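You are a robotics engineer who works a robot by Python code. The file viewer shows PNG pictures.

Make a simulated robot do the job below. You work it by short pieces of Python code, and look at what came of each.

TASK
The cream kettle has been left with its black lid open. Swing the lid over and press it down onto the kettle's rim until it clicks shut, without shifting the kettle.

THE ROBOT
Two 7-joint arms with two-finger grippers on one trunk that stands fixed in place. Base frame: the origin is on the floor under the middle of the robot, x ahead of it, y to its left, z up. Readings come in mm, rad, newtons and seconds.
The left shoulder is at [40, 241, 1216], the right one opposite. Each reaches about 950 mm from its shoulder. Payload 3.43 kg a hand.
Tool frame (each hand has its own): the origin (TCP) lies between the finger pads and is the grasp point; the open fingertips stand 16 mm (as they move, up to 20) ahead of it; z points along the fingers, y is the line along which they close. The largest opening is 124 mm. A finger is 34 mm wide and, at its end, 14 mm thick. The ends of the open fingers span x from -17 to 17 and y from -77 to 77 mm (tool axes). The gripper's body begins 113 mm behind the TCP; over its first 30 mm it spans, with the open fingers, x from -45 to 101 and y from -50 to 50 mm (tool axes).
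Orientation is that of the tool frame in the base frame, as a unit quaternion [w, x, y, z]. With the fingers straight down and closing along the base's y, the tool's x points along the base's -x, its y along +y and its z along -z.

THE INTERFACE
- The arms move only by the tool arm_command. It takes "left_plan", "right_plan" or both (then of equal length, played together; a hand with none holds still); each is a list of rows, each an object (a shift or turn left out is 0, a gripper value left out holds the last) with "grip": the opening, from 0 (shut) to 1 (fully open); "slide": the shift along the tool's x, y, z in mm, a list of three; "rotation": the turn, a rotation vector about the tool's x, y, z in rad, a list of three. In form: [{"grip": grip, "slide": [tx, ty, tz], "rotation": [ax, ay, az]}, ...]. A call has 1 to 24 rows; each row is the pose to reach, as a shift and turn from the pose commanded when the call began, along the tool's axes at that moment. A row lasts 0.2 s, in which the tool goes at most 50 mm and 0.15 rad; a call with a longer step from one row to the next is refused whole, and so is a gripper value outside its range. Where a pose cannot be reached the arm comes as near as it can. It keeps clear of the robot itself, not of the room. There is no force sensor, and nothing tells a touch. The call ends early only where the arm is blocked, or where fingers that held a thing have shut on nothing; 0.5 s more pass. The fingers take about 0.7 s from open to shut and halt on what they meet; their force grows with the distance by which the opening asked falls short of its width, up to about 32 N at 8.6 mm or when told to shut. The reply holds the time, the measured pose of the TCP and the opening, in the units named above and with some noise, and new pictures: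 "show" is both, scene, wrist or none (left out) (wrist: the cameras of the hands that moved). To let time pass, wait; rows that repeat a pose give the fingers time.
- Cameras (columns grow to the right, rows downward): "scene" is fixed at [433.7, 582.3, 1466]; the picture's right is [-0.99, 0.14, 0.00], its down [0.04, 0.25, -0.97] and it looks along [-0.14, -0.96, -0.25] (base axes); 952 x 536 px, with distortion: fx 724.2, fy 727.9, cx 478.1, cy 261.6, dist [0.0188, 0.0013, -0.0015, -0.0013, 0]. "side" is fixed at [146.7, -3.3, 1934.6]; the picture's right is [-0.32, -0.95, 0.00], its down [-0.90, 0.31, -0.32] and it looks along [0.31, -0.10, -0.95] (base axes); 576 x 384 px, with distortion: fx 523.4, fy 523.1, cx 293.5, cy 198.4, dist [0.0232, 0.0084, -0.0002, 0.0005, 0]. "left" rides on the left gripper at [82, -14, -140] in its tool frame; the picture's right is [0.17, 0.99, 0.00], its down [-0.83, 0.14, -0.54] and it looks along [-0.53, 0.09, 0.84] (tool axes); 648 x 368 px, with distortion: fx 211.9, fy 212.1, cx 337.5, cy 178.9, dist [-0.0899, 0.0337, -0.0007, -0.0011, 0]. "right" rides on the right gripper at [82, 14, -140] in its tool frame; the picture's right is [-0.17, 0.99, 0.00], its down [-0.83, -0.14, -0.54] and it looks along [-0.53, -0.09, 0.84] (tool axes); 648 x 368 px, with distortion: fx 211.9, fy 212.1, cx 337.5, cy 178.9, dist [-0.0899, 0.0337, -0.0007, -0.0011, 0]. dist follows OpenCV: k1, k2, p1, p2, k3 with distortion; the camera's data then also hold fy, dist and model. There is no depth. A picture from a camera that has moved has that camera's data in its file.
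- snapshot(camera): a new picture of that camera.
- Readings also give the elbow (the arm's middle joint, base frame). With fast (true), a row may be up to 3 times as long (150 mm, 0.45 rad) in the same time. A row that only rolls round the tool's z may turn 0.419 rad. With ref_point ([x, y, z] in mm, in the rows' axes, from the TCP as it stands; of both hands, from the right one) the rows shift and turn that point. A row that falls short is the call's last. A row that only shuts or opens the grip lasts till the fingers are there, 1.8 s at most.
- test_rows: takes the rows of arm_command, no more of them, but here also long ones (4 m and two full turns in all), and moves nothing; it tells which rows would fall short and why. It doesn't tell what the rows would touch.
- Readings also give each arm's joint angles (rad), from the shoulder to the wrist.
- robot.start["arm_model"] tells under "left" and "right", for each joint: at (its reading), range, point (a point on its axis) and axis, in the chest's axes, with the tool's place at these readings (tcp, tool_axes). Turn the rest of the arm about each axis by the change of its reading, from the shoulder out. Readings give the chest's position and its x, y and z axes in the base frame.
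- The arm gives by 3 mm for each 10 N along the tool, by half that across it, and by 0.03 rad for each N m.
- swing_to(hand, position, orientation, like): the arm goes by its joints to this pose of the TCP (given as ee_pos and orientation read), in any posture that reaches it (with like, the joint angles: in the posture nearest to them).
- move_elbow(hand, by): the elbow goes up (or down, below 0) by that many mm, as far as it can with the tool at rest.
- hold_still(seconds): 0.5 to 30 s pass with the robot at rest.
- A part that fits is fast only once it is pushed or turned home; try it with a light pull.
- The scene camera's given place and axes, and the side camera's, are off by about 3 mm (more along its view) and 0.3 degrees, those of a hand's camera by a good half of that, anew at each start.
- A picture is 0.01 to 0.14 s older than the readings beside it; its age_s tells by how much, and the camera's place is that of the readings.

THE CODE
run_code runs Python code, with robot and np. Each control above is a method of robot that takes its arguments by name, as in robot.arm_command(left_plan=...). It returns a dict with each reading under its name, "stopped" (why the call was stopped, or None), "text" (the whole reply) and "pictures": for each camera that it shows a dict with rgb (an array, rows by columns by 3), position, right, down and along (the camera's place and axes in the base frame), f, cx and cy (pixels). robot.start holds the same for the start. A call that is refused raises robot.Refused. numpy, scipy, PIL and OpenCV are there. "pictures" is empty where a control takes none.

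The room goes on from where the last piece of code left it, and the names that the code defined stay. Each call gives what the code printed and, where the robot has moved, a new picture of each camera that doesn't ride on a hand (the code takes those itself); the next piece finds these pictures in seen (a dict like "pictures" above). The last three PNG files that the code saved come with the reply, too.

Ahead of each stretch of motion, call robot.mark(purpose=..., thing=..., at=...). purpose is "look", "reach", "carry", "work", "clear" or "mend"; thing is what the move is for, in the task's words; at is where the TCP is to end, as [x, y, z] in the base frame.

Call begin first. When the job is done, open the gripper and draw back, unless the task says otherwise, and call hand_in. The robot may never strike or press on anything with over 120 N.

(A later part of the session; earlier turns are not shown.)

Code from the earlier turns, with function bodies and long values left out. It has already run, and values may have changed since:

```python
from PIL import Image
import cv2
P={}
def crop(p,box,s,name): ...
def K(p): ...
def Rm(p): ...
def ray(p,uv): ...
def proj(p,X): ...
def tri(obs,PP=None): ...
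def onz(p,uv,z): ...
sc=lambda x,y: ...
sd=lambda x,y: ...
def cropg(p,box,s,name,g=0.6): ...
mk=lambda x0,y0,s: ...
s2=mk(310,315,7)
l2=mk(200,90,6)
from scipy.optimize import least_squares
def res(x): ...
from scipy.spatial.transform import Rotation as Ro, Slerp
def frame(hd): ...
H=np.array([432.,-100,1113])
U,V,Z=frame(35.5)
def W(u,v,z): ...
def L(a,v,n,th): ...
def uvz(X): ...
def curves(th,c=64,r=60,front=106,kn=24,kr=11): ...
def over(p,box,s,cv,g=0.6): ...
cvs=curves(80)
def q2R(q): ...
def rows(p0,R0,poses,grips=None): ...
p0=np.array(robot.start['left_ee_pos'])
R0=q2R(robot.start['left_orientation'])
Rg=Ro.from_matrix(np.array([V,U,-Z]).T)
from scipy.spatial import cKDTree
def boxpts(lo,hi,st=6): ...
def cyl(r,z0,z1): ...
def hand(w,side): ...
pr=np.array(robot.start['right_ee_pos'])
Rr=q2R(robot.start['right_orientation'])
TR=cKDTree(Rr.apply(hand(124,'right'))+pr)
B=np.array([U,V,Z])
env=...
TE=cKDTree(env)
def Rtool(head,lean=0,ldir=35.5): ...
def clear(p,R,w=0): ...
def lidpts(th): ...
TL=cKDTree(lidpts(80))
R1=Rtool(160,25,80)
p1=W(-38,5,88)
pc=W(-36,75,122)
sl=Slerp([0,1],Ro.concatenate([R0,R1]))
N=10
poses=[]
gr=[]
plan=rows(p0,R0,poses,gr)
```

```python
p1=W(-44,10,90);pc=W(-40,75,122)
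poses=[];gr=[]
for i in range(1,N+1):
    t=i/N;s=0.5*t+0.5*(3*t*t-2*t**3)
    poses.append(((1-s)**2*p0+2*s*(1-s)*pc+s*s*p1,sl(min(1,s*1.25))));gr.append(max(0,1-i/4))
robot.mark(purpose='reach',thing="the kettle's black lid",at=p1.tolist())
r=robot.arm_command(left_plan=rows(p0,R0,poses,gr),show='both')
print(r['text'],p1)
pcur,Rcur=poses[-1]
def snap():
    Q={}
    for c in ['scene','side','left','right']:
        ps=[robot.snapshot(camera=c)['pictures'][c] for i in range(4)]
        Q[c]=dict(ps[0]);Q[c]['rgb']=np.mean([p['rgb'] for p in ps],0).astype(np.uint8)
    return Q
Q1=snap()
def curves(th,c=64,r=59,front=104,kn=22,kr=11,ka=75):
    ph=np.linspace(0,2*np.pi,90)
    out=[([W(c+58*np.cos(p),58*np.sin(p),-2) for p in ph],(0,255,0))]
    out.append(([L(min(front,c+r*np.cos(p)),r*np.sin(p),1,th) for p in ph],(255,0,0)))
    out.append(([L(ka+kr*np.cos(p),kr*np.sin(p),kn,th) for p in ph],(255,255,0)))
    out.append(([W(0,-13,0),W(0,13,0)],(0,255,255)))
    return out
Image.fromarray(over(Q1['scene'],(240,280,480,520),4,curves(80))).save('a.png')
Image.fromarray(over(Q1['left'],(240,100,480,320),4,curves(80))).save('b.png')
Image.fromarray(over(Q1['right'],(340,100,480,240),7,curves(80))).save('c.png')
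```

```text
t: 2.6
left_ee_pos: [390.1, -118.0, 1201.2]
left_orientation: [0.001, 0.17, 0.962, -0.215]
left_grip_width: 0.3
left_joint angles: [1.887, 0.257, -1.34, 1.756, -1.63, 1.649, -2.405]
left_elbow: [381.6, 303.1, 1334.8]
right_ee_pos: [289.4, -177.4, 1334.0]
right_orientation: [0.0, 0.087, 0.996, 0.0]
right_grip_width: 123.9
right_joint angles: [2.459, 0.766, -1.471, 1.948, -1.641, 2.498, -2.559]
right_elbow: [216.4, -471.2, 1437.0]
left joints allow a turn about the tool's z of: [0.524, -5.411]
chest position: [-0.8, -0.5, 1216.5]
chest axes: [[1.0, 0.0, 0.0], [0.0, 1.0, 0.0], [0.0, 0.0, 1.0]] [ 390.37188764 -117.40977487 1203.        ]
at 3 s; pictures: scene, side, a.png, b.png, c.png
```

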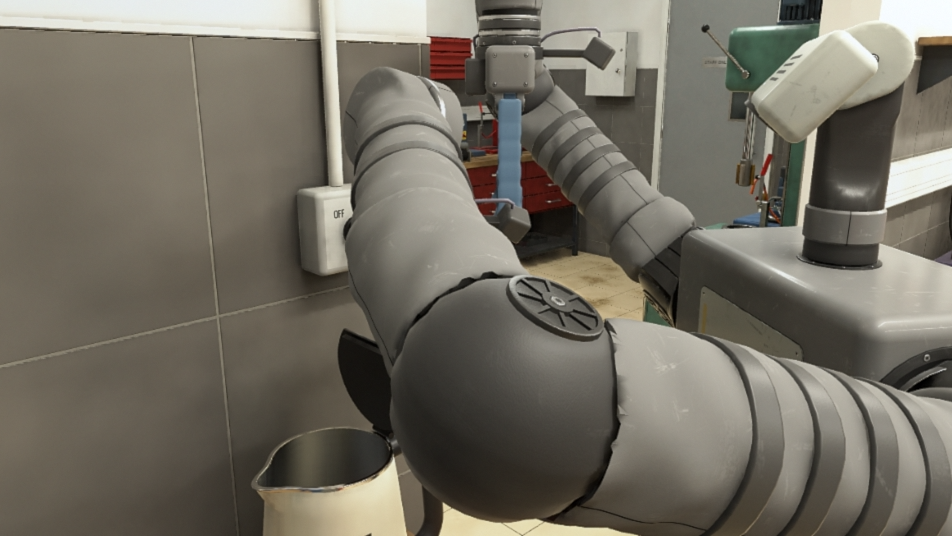

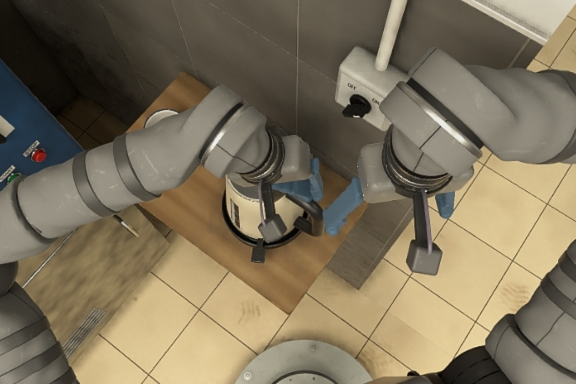

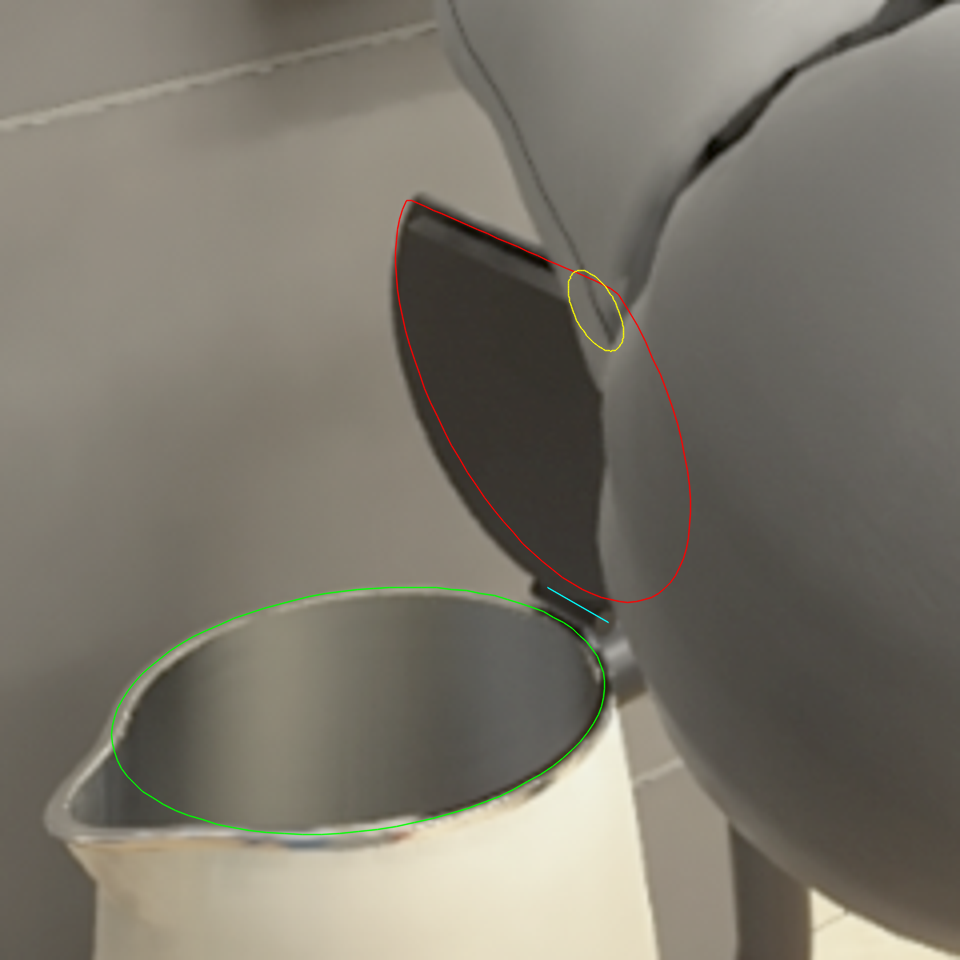

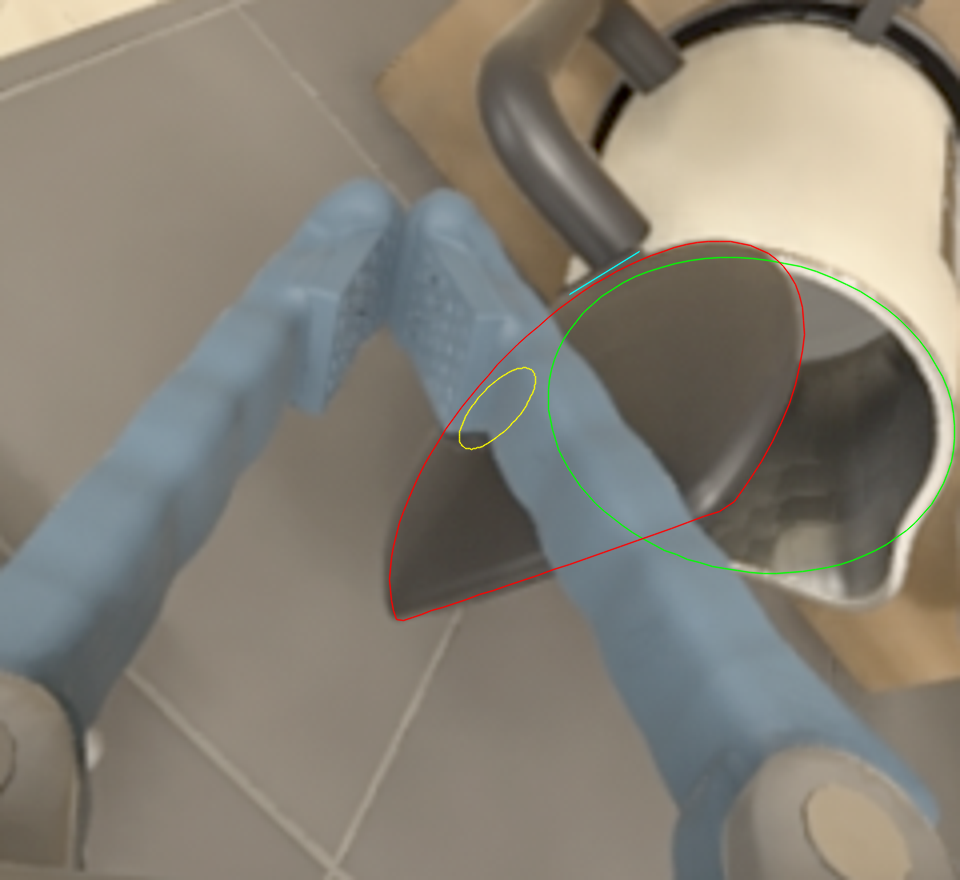

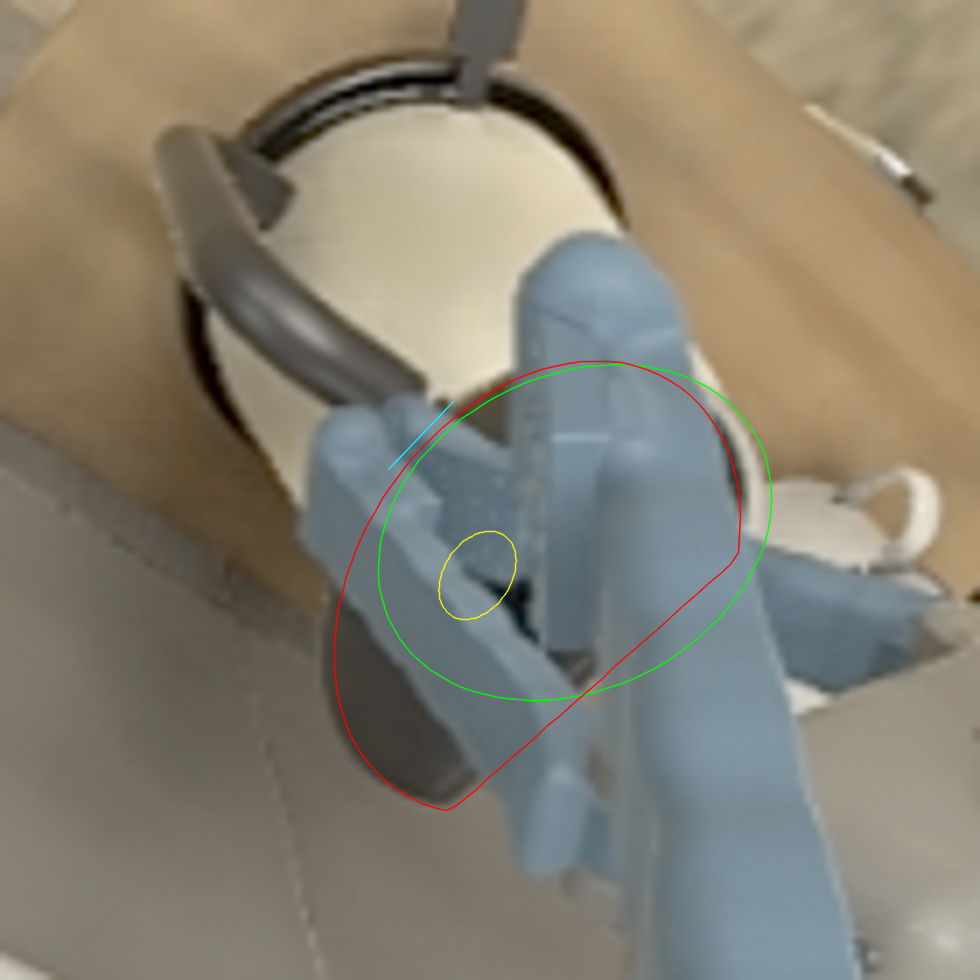

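```python
# finger outline in tool frame
pm=np.array(r['left_ee_pos']);Rmz=q2R(r['left_orientation'])
l3=mk(240,100,4)
def intool(uv,x):
    o,d=ray(Q1['left'],uv);o=Rmz.inv().apply(o-pm);d=Rmz.inv().apply(d);return (o+d*(x-o[0])/d[0]).round(1)
for q,x in[((440,190),14),((470,203),14),((360,180),14),((325,200),14),((540,300),10),((680,480),10),((830,680),10),((935,810),8),((260,275),10),((100,470),10)]: print(q,intool(l3(*q),x))
# knob as ellipsoid fitted to silhouette points
s3=mk(210,125,8);r3=mk(360,130,8)
sil={'side':[np.array(s3(*q))+(2.3,-1.2) for q in[(705,343),(727,360),(728,392),(705,430),(675,448),(650,435),(643,408),(665,365)]],
 'right':[np.array(r3(*q))+(0.7,0.3) for q in[(304,425),(320,378),(365,349),(405,362),(420,400),(400,448),(355,472),(318,458)]],
 'scene':[np.array(s2(*q)) for q in[(560,216),(590,228),(612,255)]],
 'left':[np.array(l2(*q))+(0.5,0.5) for q in[(103,598),(120,565),(148,540),(125,615)]]}
def resk(x):
    a,v,n,kr,kh=x;out=[]
    E=np.array([L(a+kr*np.cos(p)*np.cos(e),v+kr*np.sin(p)*np.cos(e),n+kh*np.sin(e),80) for p in np.linspace(0,6.28,48) for e in np.linspace(-1.57,1.57,21)])
    for c in sil:
        h=cv2.convexHull((proj(P[c],E)-sil[c][0]).astype(np.float32))
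        out+=[cv2.pointPolygonTest(h,tuple(map(float,q-sil[c][0])),True) for q in sil[c]]
    return out
s=least_squares(resk,[75,0.5,20,12,6],diff_step=1e-2);print(s.x,np.round(s.fun,1))
```

```text
(440, 190) [14.   6.8 14.6]
(470, 203) [14.  12.6 10.6]
(360, 180) [14.  -9.2 13.4]
(325, 200) [ 14.  -15.4   1.9]
(540, 300) [ 10.   23.6 -16.1]
(680, 480) [ 10.   36.6 -58.5]
(830, 680) [ 10.   45.2 -88. ]
(935, 810) [   8.    51.9 -100.5]
(260, 275) [ 10.  -23.9 -21.4]
(100, 470) [ 10.  -36.1 -69.5]
[74.85406168 -0.6433873  23.98992957 12.8517944   5.67024946] [ 0.5  1.9  1.3  1.2  1.2 -0.1 -1.1 -0.8 -1.6 -1.6 -0.9  0.4  0.7  0.5
  0.1 -0.9  0.2 -0.9 -1.1 -0.1  0.4  0.7  0.6]
at 3 s; pictures: none, as the robot has not moved
```

```python
def fingers():
    o=[]
    for z in np.arange(-100,16.6,1.5):
        yo=np.interp(z,[-100,-88,-58,-16,2,11,14.5,16.5],[52,45,36.6,23.6,16,13,10.5,7]);hx=np.interp(z,[-100,-5,8,13,16.5],[12,12,17,17,14])
        for x in np.linspace(-hx,hx,15):
            for s_ in(-1,1): o+=[(x,s_*yo,z),(x,s_*max(0,yo-6),z)]
    return np.array(o)
F=fingers()
def place(th,R,a=75):
    t=np.radians(th);A=np.cos(t)*U+np.sin(t)*Z;Nn=-np.sin(t)*U+np.cos(t)*Z
    p=L(a,0,0,th)-R.apply([0,0,6]);q=R.apply(F)+p-H;qa,qv,qn=q@A,q@V,q@Nn
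    rr=np.hypot(qa-75,qv)/12.6
    m=rr<1;dk=(23.5+5.5*np.sqrt(1-rr[m]**2)-qn[m]).max()
    m=(qa<104)&(np.hypot(qa-64,qv)<60);dl=(4-qn[m]).max()
    return p+max(dk,dl)*Nn,dk,dl
R2=Rtool(160);sl2=Slerp([0,1],Ro.concatenate([R1,R2]))
ths=[80,74,66,58,50,42,34,26,19,13,8,5]
poses=[]
for th in ths:
    R=sl2(np.clip((80-th)/62,0,1));p,dk,dl=place(th,R,np.interp(th,[20,80],[75,73]));poses.append((p,R))
    print(th,uvz(p),round(dk,1),round(dl,1),clear(p,R))
print(uvz(place(0,R2)[0]))
plan=rows(pcur,Rcur,poses)
print(robot.test_rows(left_plan=plan)['text'])
```

```text
80 [-37.3   1.8  86.5] 52.6 39.6 (np.float64(34.0), np.float64(46.0))
74 [-26.6   1.6  89.8] 50.4 33.4 (np.float64(39.0), np.float64(43.0))
66 [-13.3   1.4  92.6] 48.8 26.8 (np.float64(43.0), np.float64(42.0))
58 [-0.3  1.2 93.6] 47.8 24.2 (np.float64(47.0), np.float64(42.0))
50 [12.9  0.9 92.4] 46.4 23.4 (np.float64(51.0), np.float64(45.0))
42 [25.7  0.7 89.2] 45.2 22.3 (np.float64(55.0), np.float64(48.0))
34 [37.8  0.5 83.9] 43.7 21.1 (np.float64(59.0), np.float64(52.0))
26 [49.   0.2 76.7] 42.2 19.5 (np.float64(64.0), np.float64(54.0))
19 [57.7  0.  68.8] 40.6 18.1 (np.float64(68.0), np.float64(56.0))
13 [64.2  0.  61.2] 39.4 16.8 (np.float64(73.0), np.float64(60.0))
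8 [68.9  0.  54.9] 38.8 15.6 (np.float64(78.0), np.float64(64.0))
5 [71.3 -0.  51. ] 38.6 14.8 (np.float64(81.0), np.float64(66.0))
[75.   0.  44.4]
every row is in reach
at 3 s; pictures: scene, side
```

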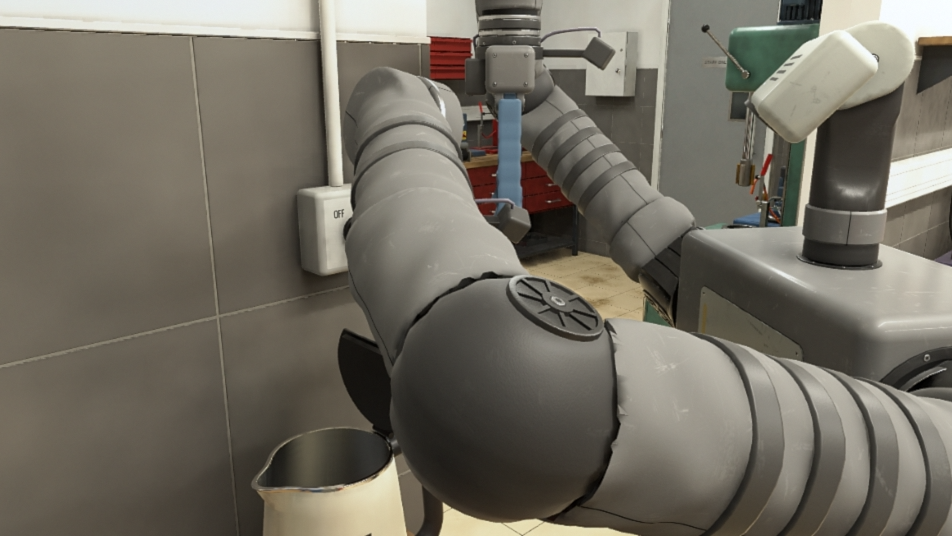

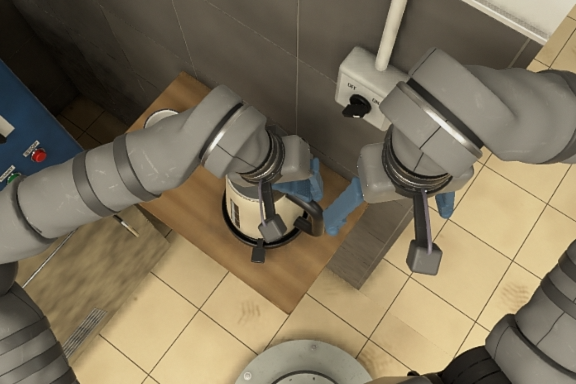

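```python
robot.mark(purpose='work',thing="the kettle's black lid",at=poses[-1][0].tolist())
r=robot.arm_command(left_plan=plan)
pcur,Rcur=poses[-1]
print(r['text'],r['stopped'],uvz(r['left_ee_pos']),uvz(pcur))
Q2=snap()
Image.fromarray(over(Q2['scene'],(240,360,450,536),5,curves(5))).save('a.png')
Image.fromarray(over(Q2['left'],(240,40,440,240),5,curves(5))).save('b.png')
Image.fromarray(over(Q2['right'],(340,80,480,220),7,curves(5))).save('c.png')
```

```text
t: 5.4
left_ee_pos: [489.9, -59.2, 1163.9]
left_orientation: [-0.001, 0.173, 0.985, 0.001]
left_grip_width: 0.3
left_joint angles: [2.063, 0.106, -1.689, 1.4, -1.716, 1.951, -2.859]
left_elbow: [366.4, 249.7, 1386.1]
right_ee_pos: [289.4, -177.4, 1334.0]
right_orientation: [0.0, 0.087, 0.996, 0.001]
right_grip_width: 123.9
right_joint angles: [2.459, 0.766, -1.471, 1.948, -1.641, 2.498, -2.559]
right_elbow: [216.4, -471.2, 1437.0]
left joints allow a turn about the tool's z of: [0.0, -6.283]
chest position: [-0.8, -0.5, 1216.5]
chest axes: [[1.0, 0.0, 0.0], [0.0, 1.0, 0.0], [0.0, 0.0, 1.0]] None [70.8 -0.4 50.9] [71.3 -0.  51. ]
at 5 s; pictures: scene, side, a.png, b.png, c.png
```

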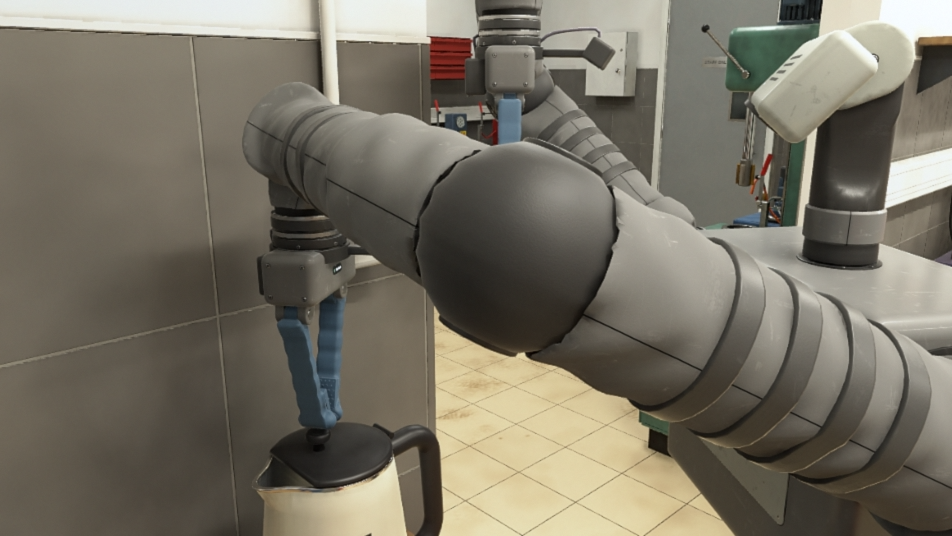

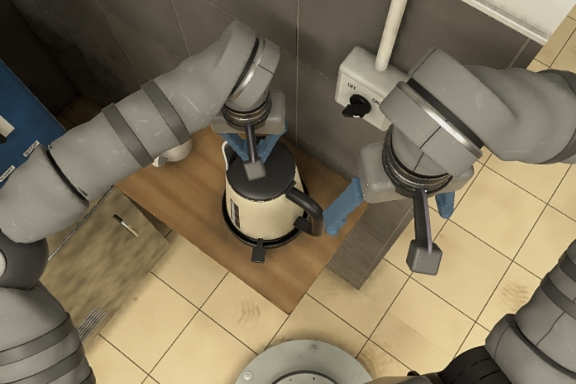

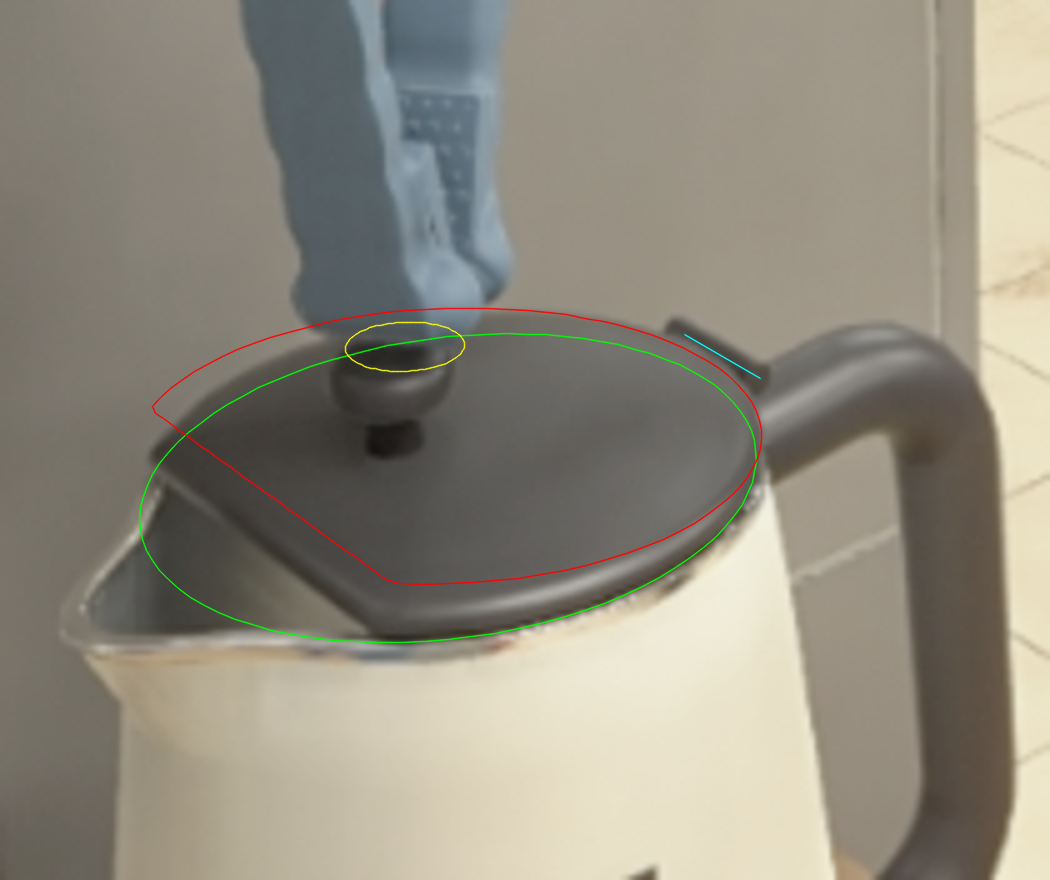

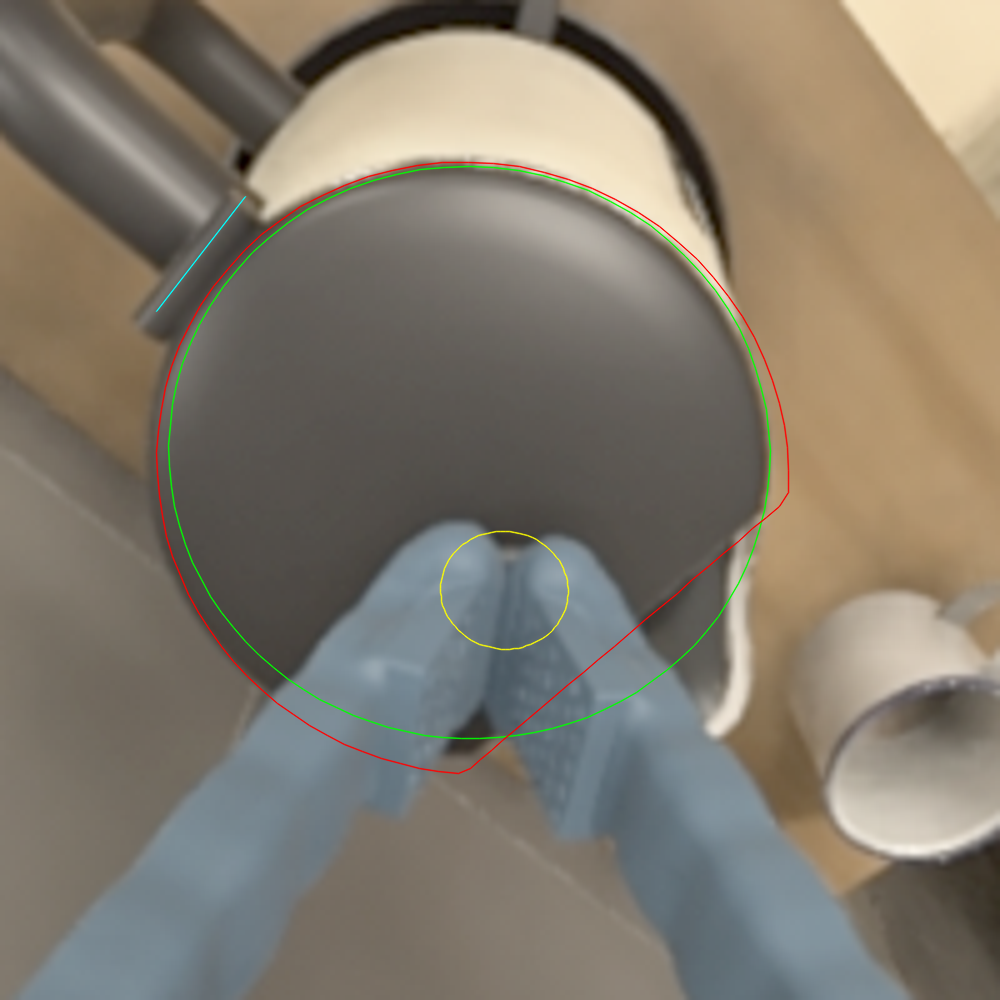

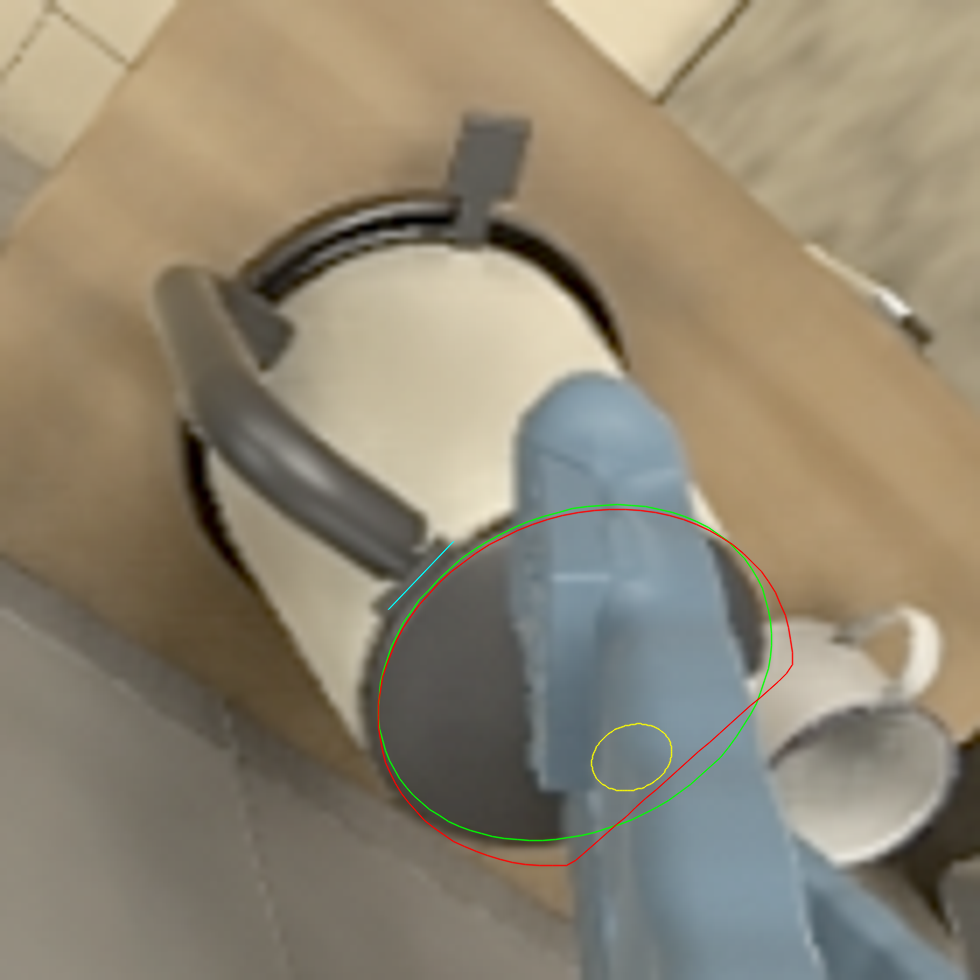

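```python
poses=[(W(73.5,0,47),R2),(W(74.5,0,44),R2),(W(74.7,0,41),R2),(W(74.8,0,38.5),R2),(W(74.8,0,36.5),R2)]
robot.mark(purpose='work',thing="the kettle's black lid",at=poses[-1][0].tolist())
r=robot.arm_command(left_plan=rows(pcur,Rcur,poses))
pcur,Rcur=poses[-1]
print(r['text'][:260],r['stopped'],uvz(r['left_ee_pos']),uvz(pcur))
Q3=snap()
Image.fromarray(np.vstack([over(Q['scene'],(240,405,410,505),6,[]) for Q in(Q2,Q3)])).save('a.png')
Image.fromarray(over(Q3['left'],(240,40,440,240),5,curves(0))).save('b.png')
```

```text
t: 6.7
left_ee_pos: [492.8, -57.4, 1158.3]
left_orientation: [0.001, 0.174, 0.985, -0.001]
left_grip_width: 0.3
left_joint angles: [2.051, 0.115, -1.693, 1.408, -1.721, 1.936, -2.852]
left_elbow: [367.9, 251.6, 1383.1]
right_ee_pos: [289.2, -177.7, 1334.6]
rig None [74.2 -0.6 45.3] [74.8 -0.  36.5]
at 7 s; pictures: scene, side, a.png, b.png
```

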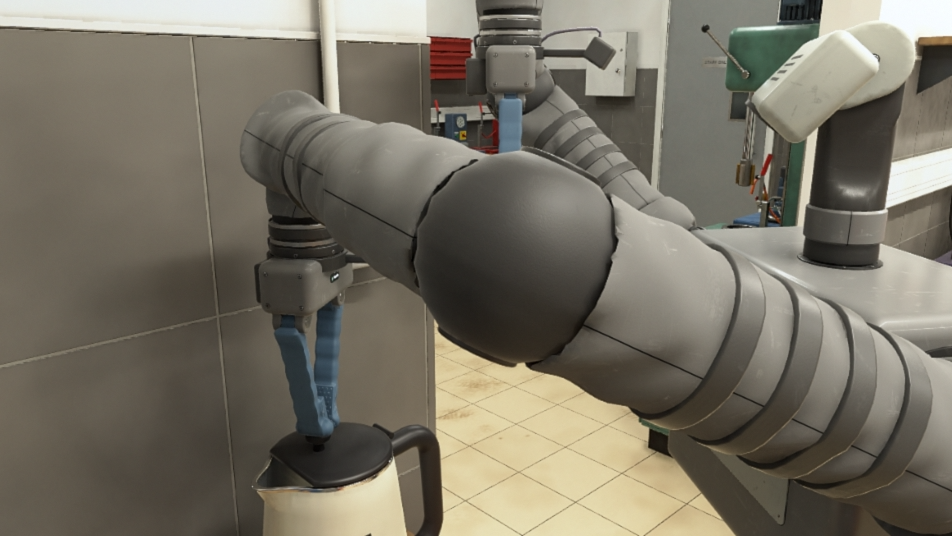

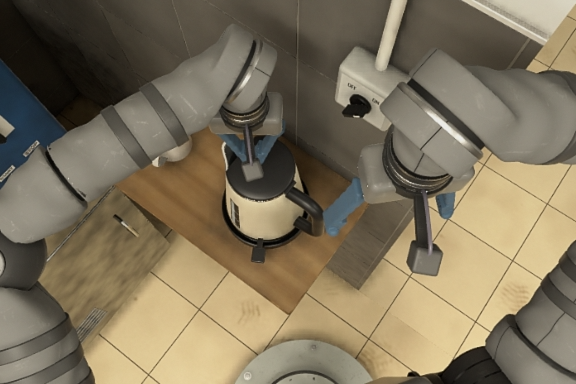

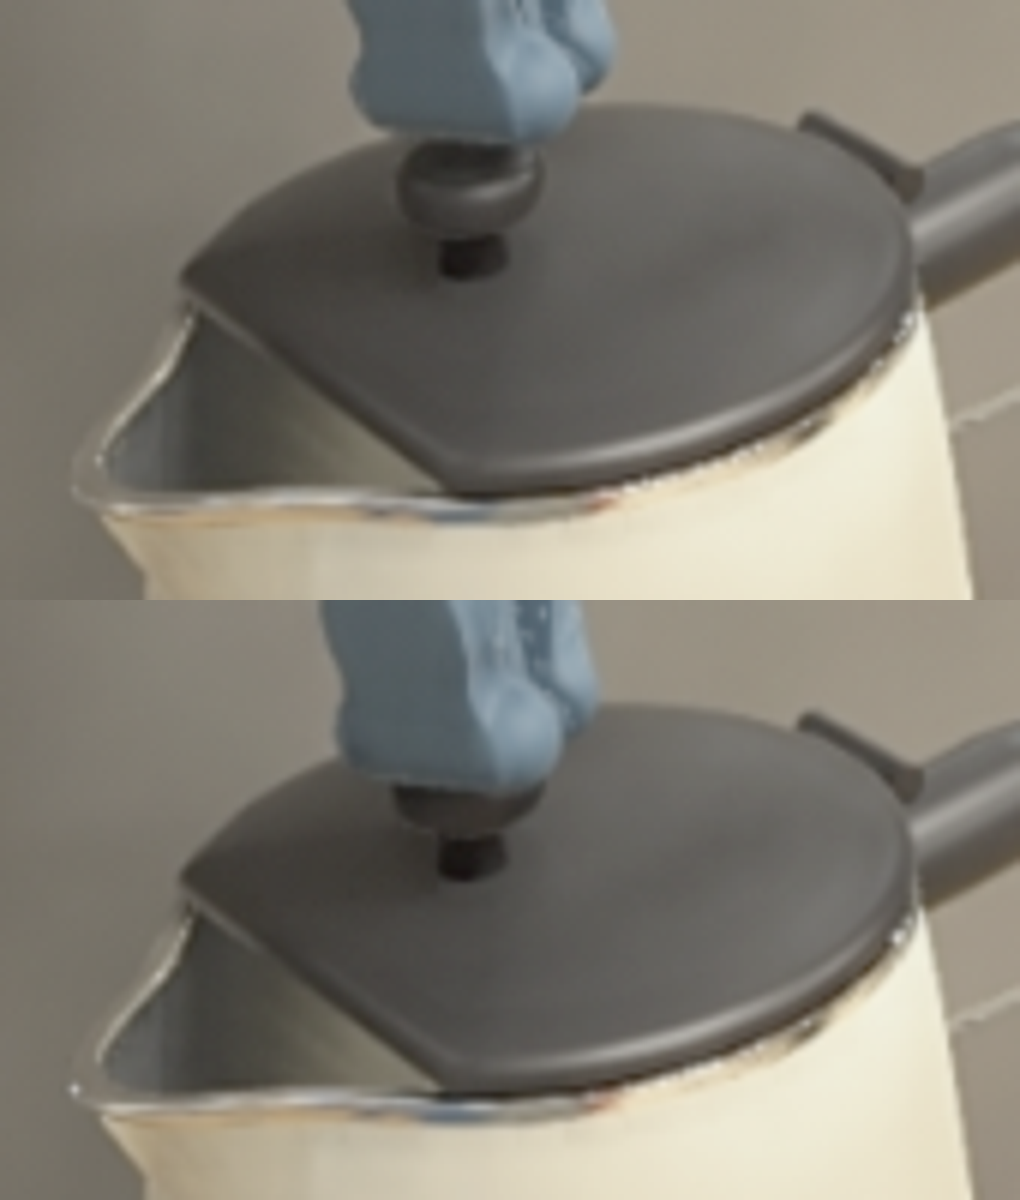

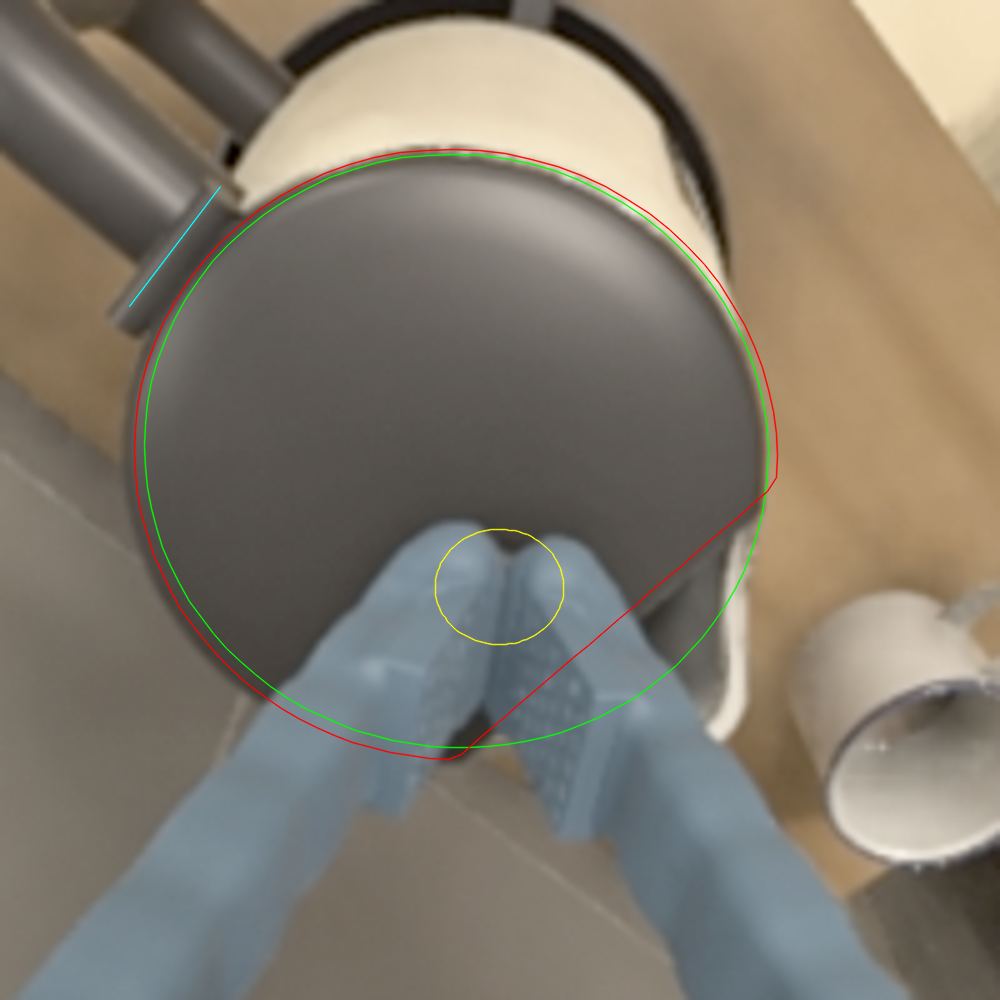

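```python
def shift(A,Bq,box):
    a=cv2.cvtColor(A['rgb'],cv2.COLOR_RGB2GRAY).astype(np.float32);b=cv2.cvtColor(Bq['rgb'],cv2.COLOR_RGB2GRAY).astype(np.float32)
    x0,y0,x1,y1=box;w=np.array([[1,0,x0],[0,1,y0]],np.float32)
    cc,w=cv2.findTransformECC(a[y0:y1,x0:x1].copy(),b,w,cv2.MOTION_TRANSLATION,(3,100,1e-6),None,1)
    return (w[:,2]-[x0,y0]).round(2),round(cc,3)
bx={'stem':(306,444,332,458),'far corner':(265,438,285,454),'spout':(246,474,266,498),'handle':(400,420,445,460),'hinge':(368,418,398,438),'wall':(200,305,235,330)}
for k,b in bx.items(): print(k,shift(Q2['scene'],Q3['scene'],b))
for k in('spout','handle'): print('from start',k,shift(P['scene'],Q3['scene'],bx[k]))
Image.fromarray(np.vstack([over(Q['scene'],(260,440,400,500),9,[],0.45) for Q in(P,Q2,Q3)])).save('a.png')
```

```text
stem (array([-0.24,  0.18]), 0.995)
far corner (array([-0.07,  0.07]), 0.999)
spout (array([-0.21,  0.02]), 0.969)
handle (array([-0.09,  0.05]), 1.0)
hinge (array([-0.14,  0.  ]), 0.999)
wall (array([-0.02, -0.  ]), 0.994)
from start spout (array([-0.41,  0.46]), 0.869)
from start handle (array([0.05, 0.25]), 0.96)
at 7 s; pictures: a.png
```

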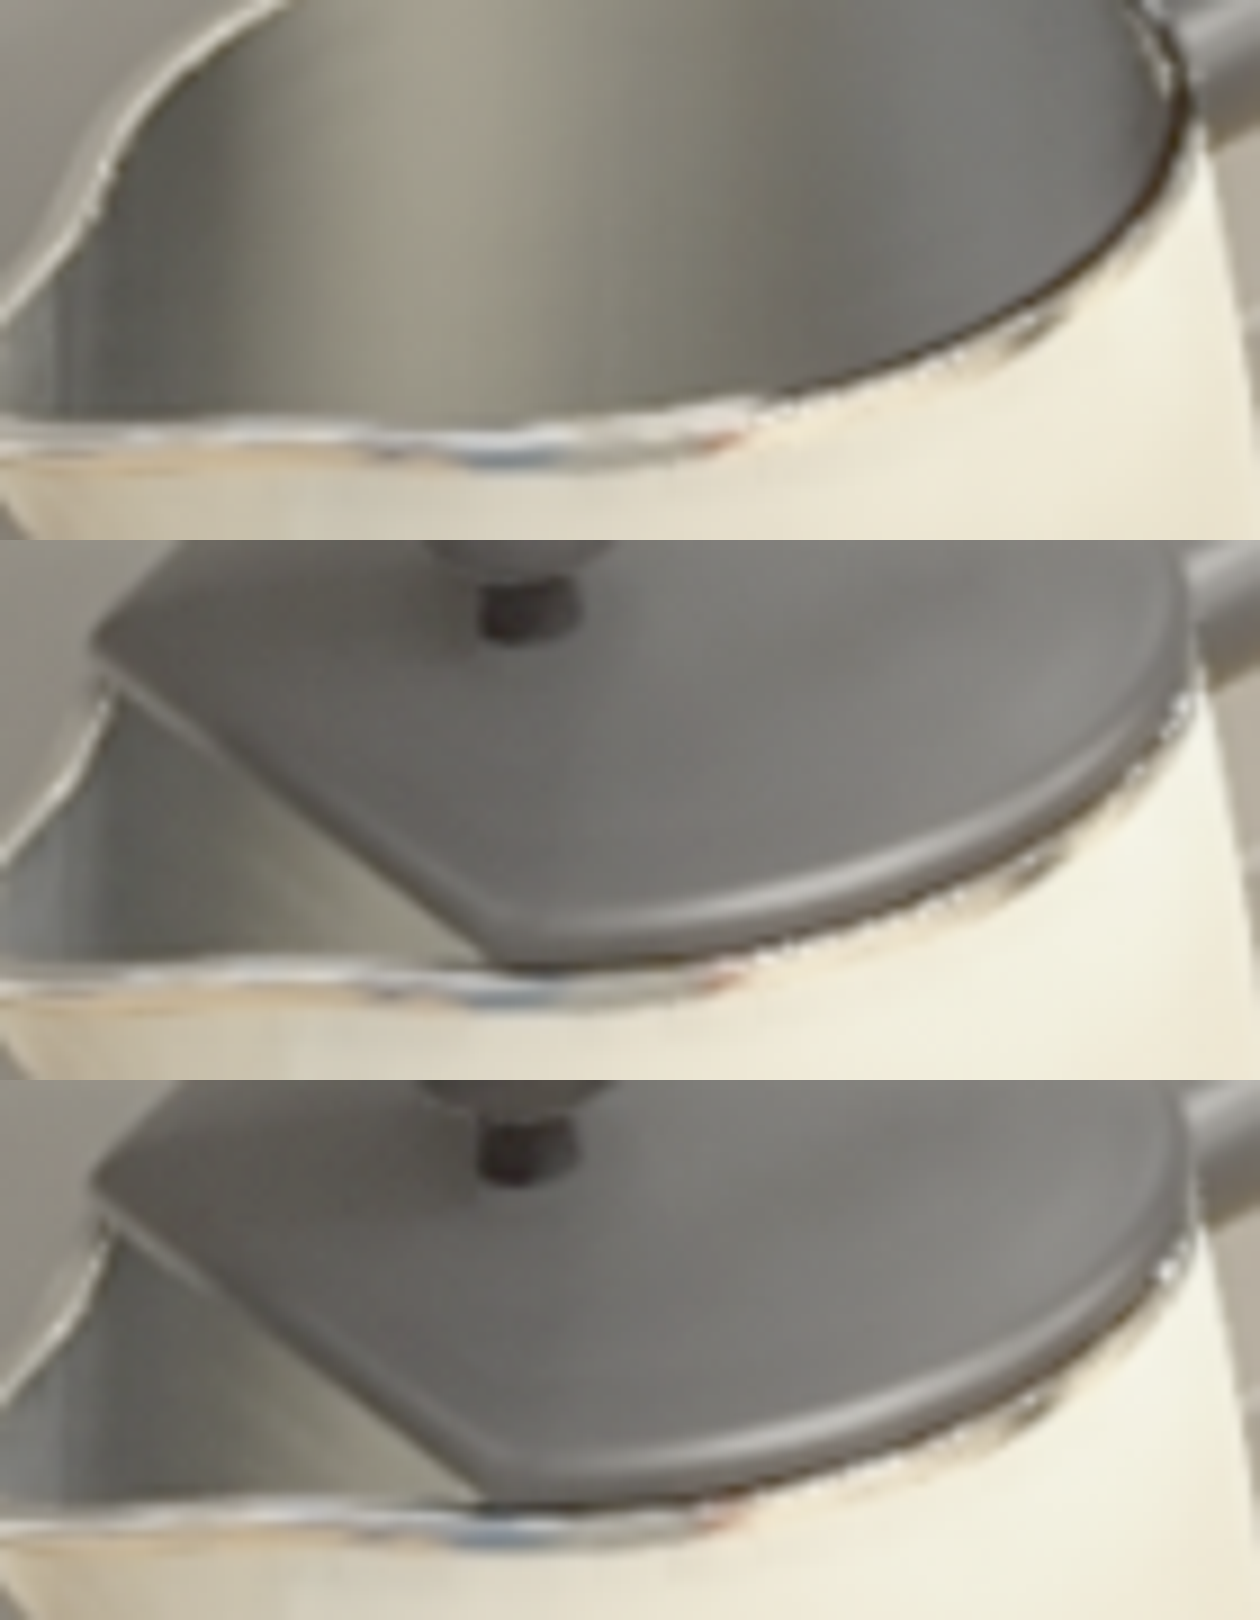

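```python
from scipy.ndimage import map_coordinates
def unwrap(p,rad=58):
    ph=np.radians(np.linspace(20,150,900));zs=np.linspace(14,-14,280)
    PH,ZS=np.meshgrid(ph,zs)
    X=H+(64+rad*np.cos(PH))[...,None]*U+(rad*np.sin(PH))[...,None]*V+ZS[...,None]*Z
    q=proj(p,X.reshape(-1,3))
    im=np.stack([map_coordinates(p['rgb'][...,k].astype(float),[q[:,1],q[:,0]],order=3) for k in range(3)],-1).reshape(280,900,3)
    im=(255*(im.clip(0,255)/255)**0.55).astype(np.uint8)
    im[::40,::4]=(255,0,0)
    return im
Image.fromarray(np.vstack([unwrap(Q['scene']) for Q in(P,Q2,Q3)])).save('a.png')
```

```text
at 7 s; pictures: a.png
```

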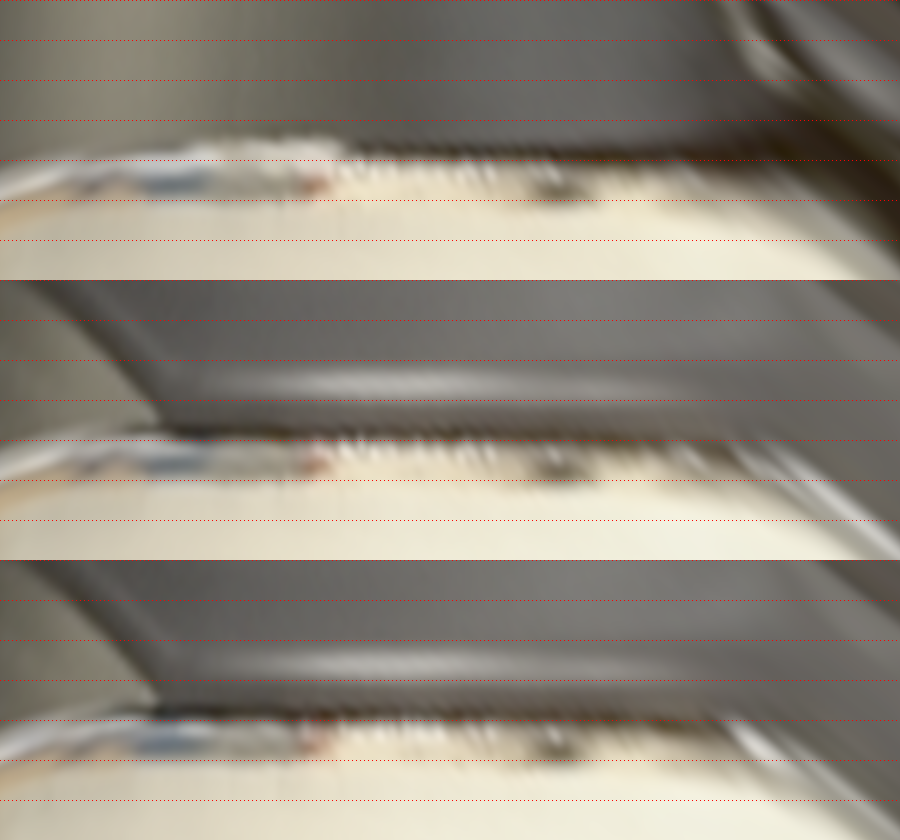

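```python
pa=pcur;pb=W(75,0,135);pe=W(35,135,170);R3=Rtool(172);sl3=Slerp([0,1],Ro.concatenate([R2,R3]))
poses=[];gr=[];N=8
for i in range(1,N+1):
    t=i/N;s=0.5*t+0.5*(3*t*t-2*t**3)
    poses.append(((1-s)**2*pa+2*s*(1-s)*pb+s*s*pe,sl3(np.clip((i-1)/5,0,1))));gr.append(float(np.clip((i-2)/4,0,1)))
cl=[clear(p,R,124*g) for (p,R),g in zip(poses,gr)];print(np.array(cl).min(0))
plan=rows(pcur,Rcur,poses,gr)
t=robot.test_rows(left_plan=plan)['text'];print(t)
if 'every row' in t and np.min(cl)>25:
    robot.mark(purpose='clear',thing="the kettle's black lid",at=pe.tolist())
    r=robot.arm_command(left_plan=plan);pcur,Rcur=poses[-1]
    print(r['text'][:200],r['stopped'])
    Q4=snap()
    for k,b in bx.items(): print(k,shift(Q3['scene'],Q4['scene'],b))
    print('from start',shift(P['scene'],Q4['scene'],(410,450,448,530)),shift(P['side'],Q4['side'],(285,205,322,245)))
    Image.fromarray(np.vstack([over(Q['scene'],(240,405,410,505),6,[]) for Q in(Q3,Q4)])).save('a.png')
    Image.fromarray(over(Q4['left'],(80,40,400,300),3,[])).save('b.png')
```

```text
[77. 69.]
every row is in reach
t: 8.8
left_ee_pos: [383.0, 31.1, 1283.4]
left_orientation: [0.001, 0.07, 0.998, 0.002]
left_grip_width: 124.1
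left_joint angles: [2.302, 0.37, -1.559, 1.696, -1.613, 2.169, -2.644]
left_elbow: [301.7 None
stem (array([ 0.37, -0.19]), 0.99)
far corner (array([ 0.19, -0.15]), 0.999)
spout (array([ 0.25, -0.2 ]), 0.93)
handle (array([0.02, 0.02]), 1.0)
hinge (array([ 0.09, -0.1 ]), 0.998)
wall (array([0.08, 0.03]), 0.974)
from start (array([-0.05,  0.09]), 0.999) (array([-0.01,  0.  ]), 0.999)
at 9 s; pictures: scene, side, a.png, b.png
```

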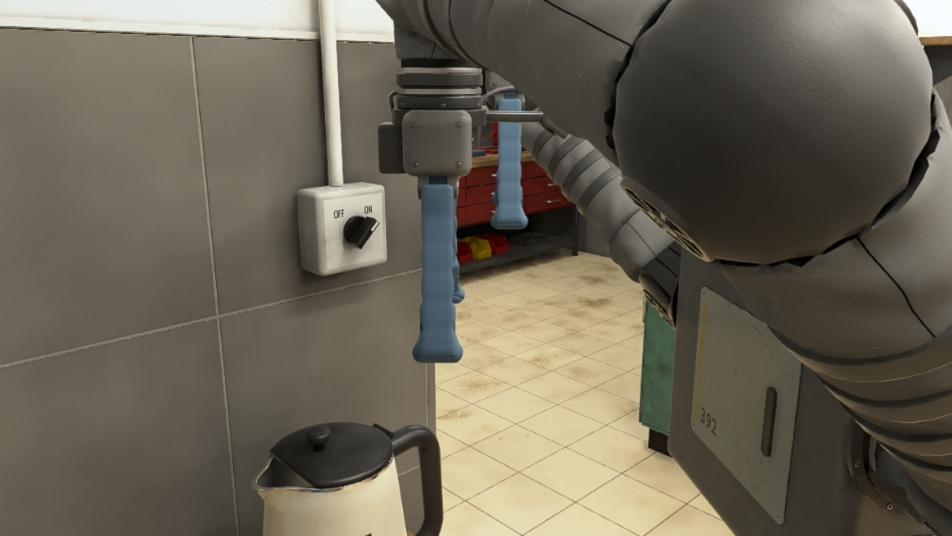

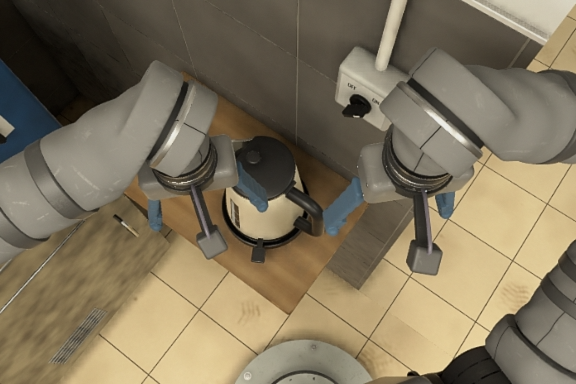

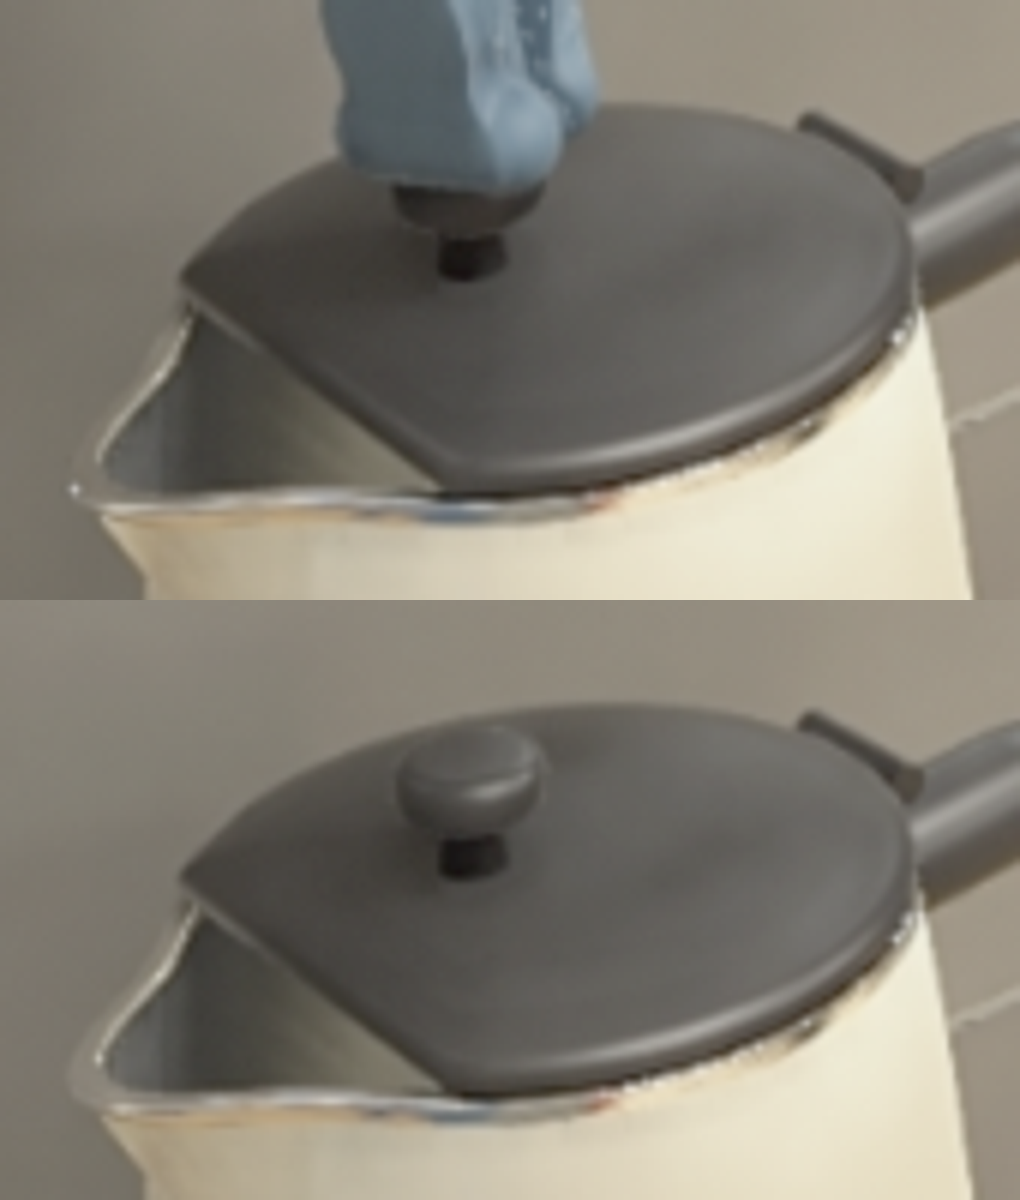

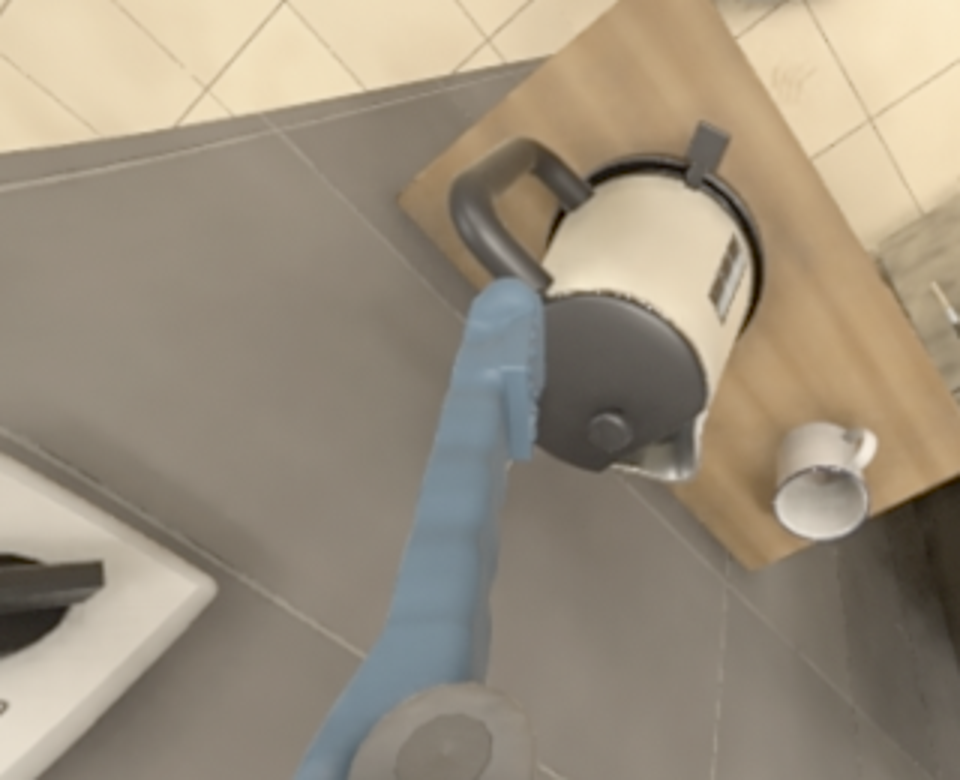

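Request:
hand_in()

```text
Handed in.
```

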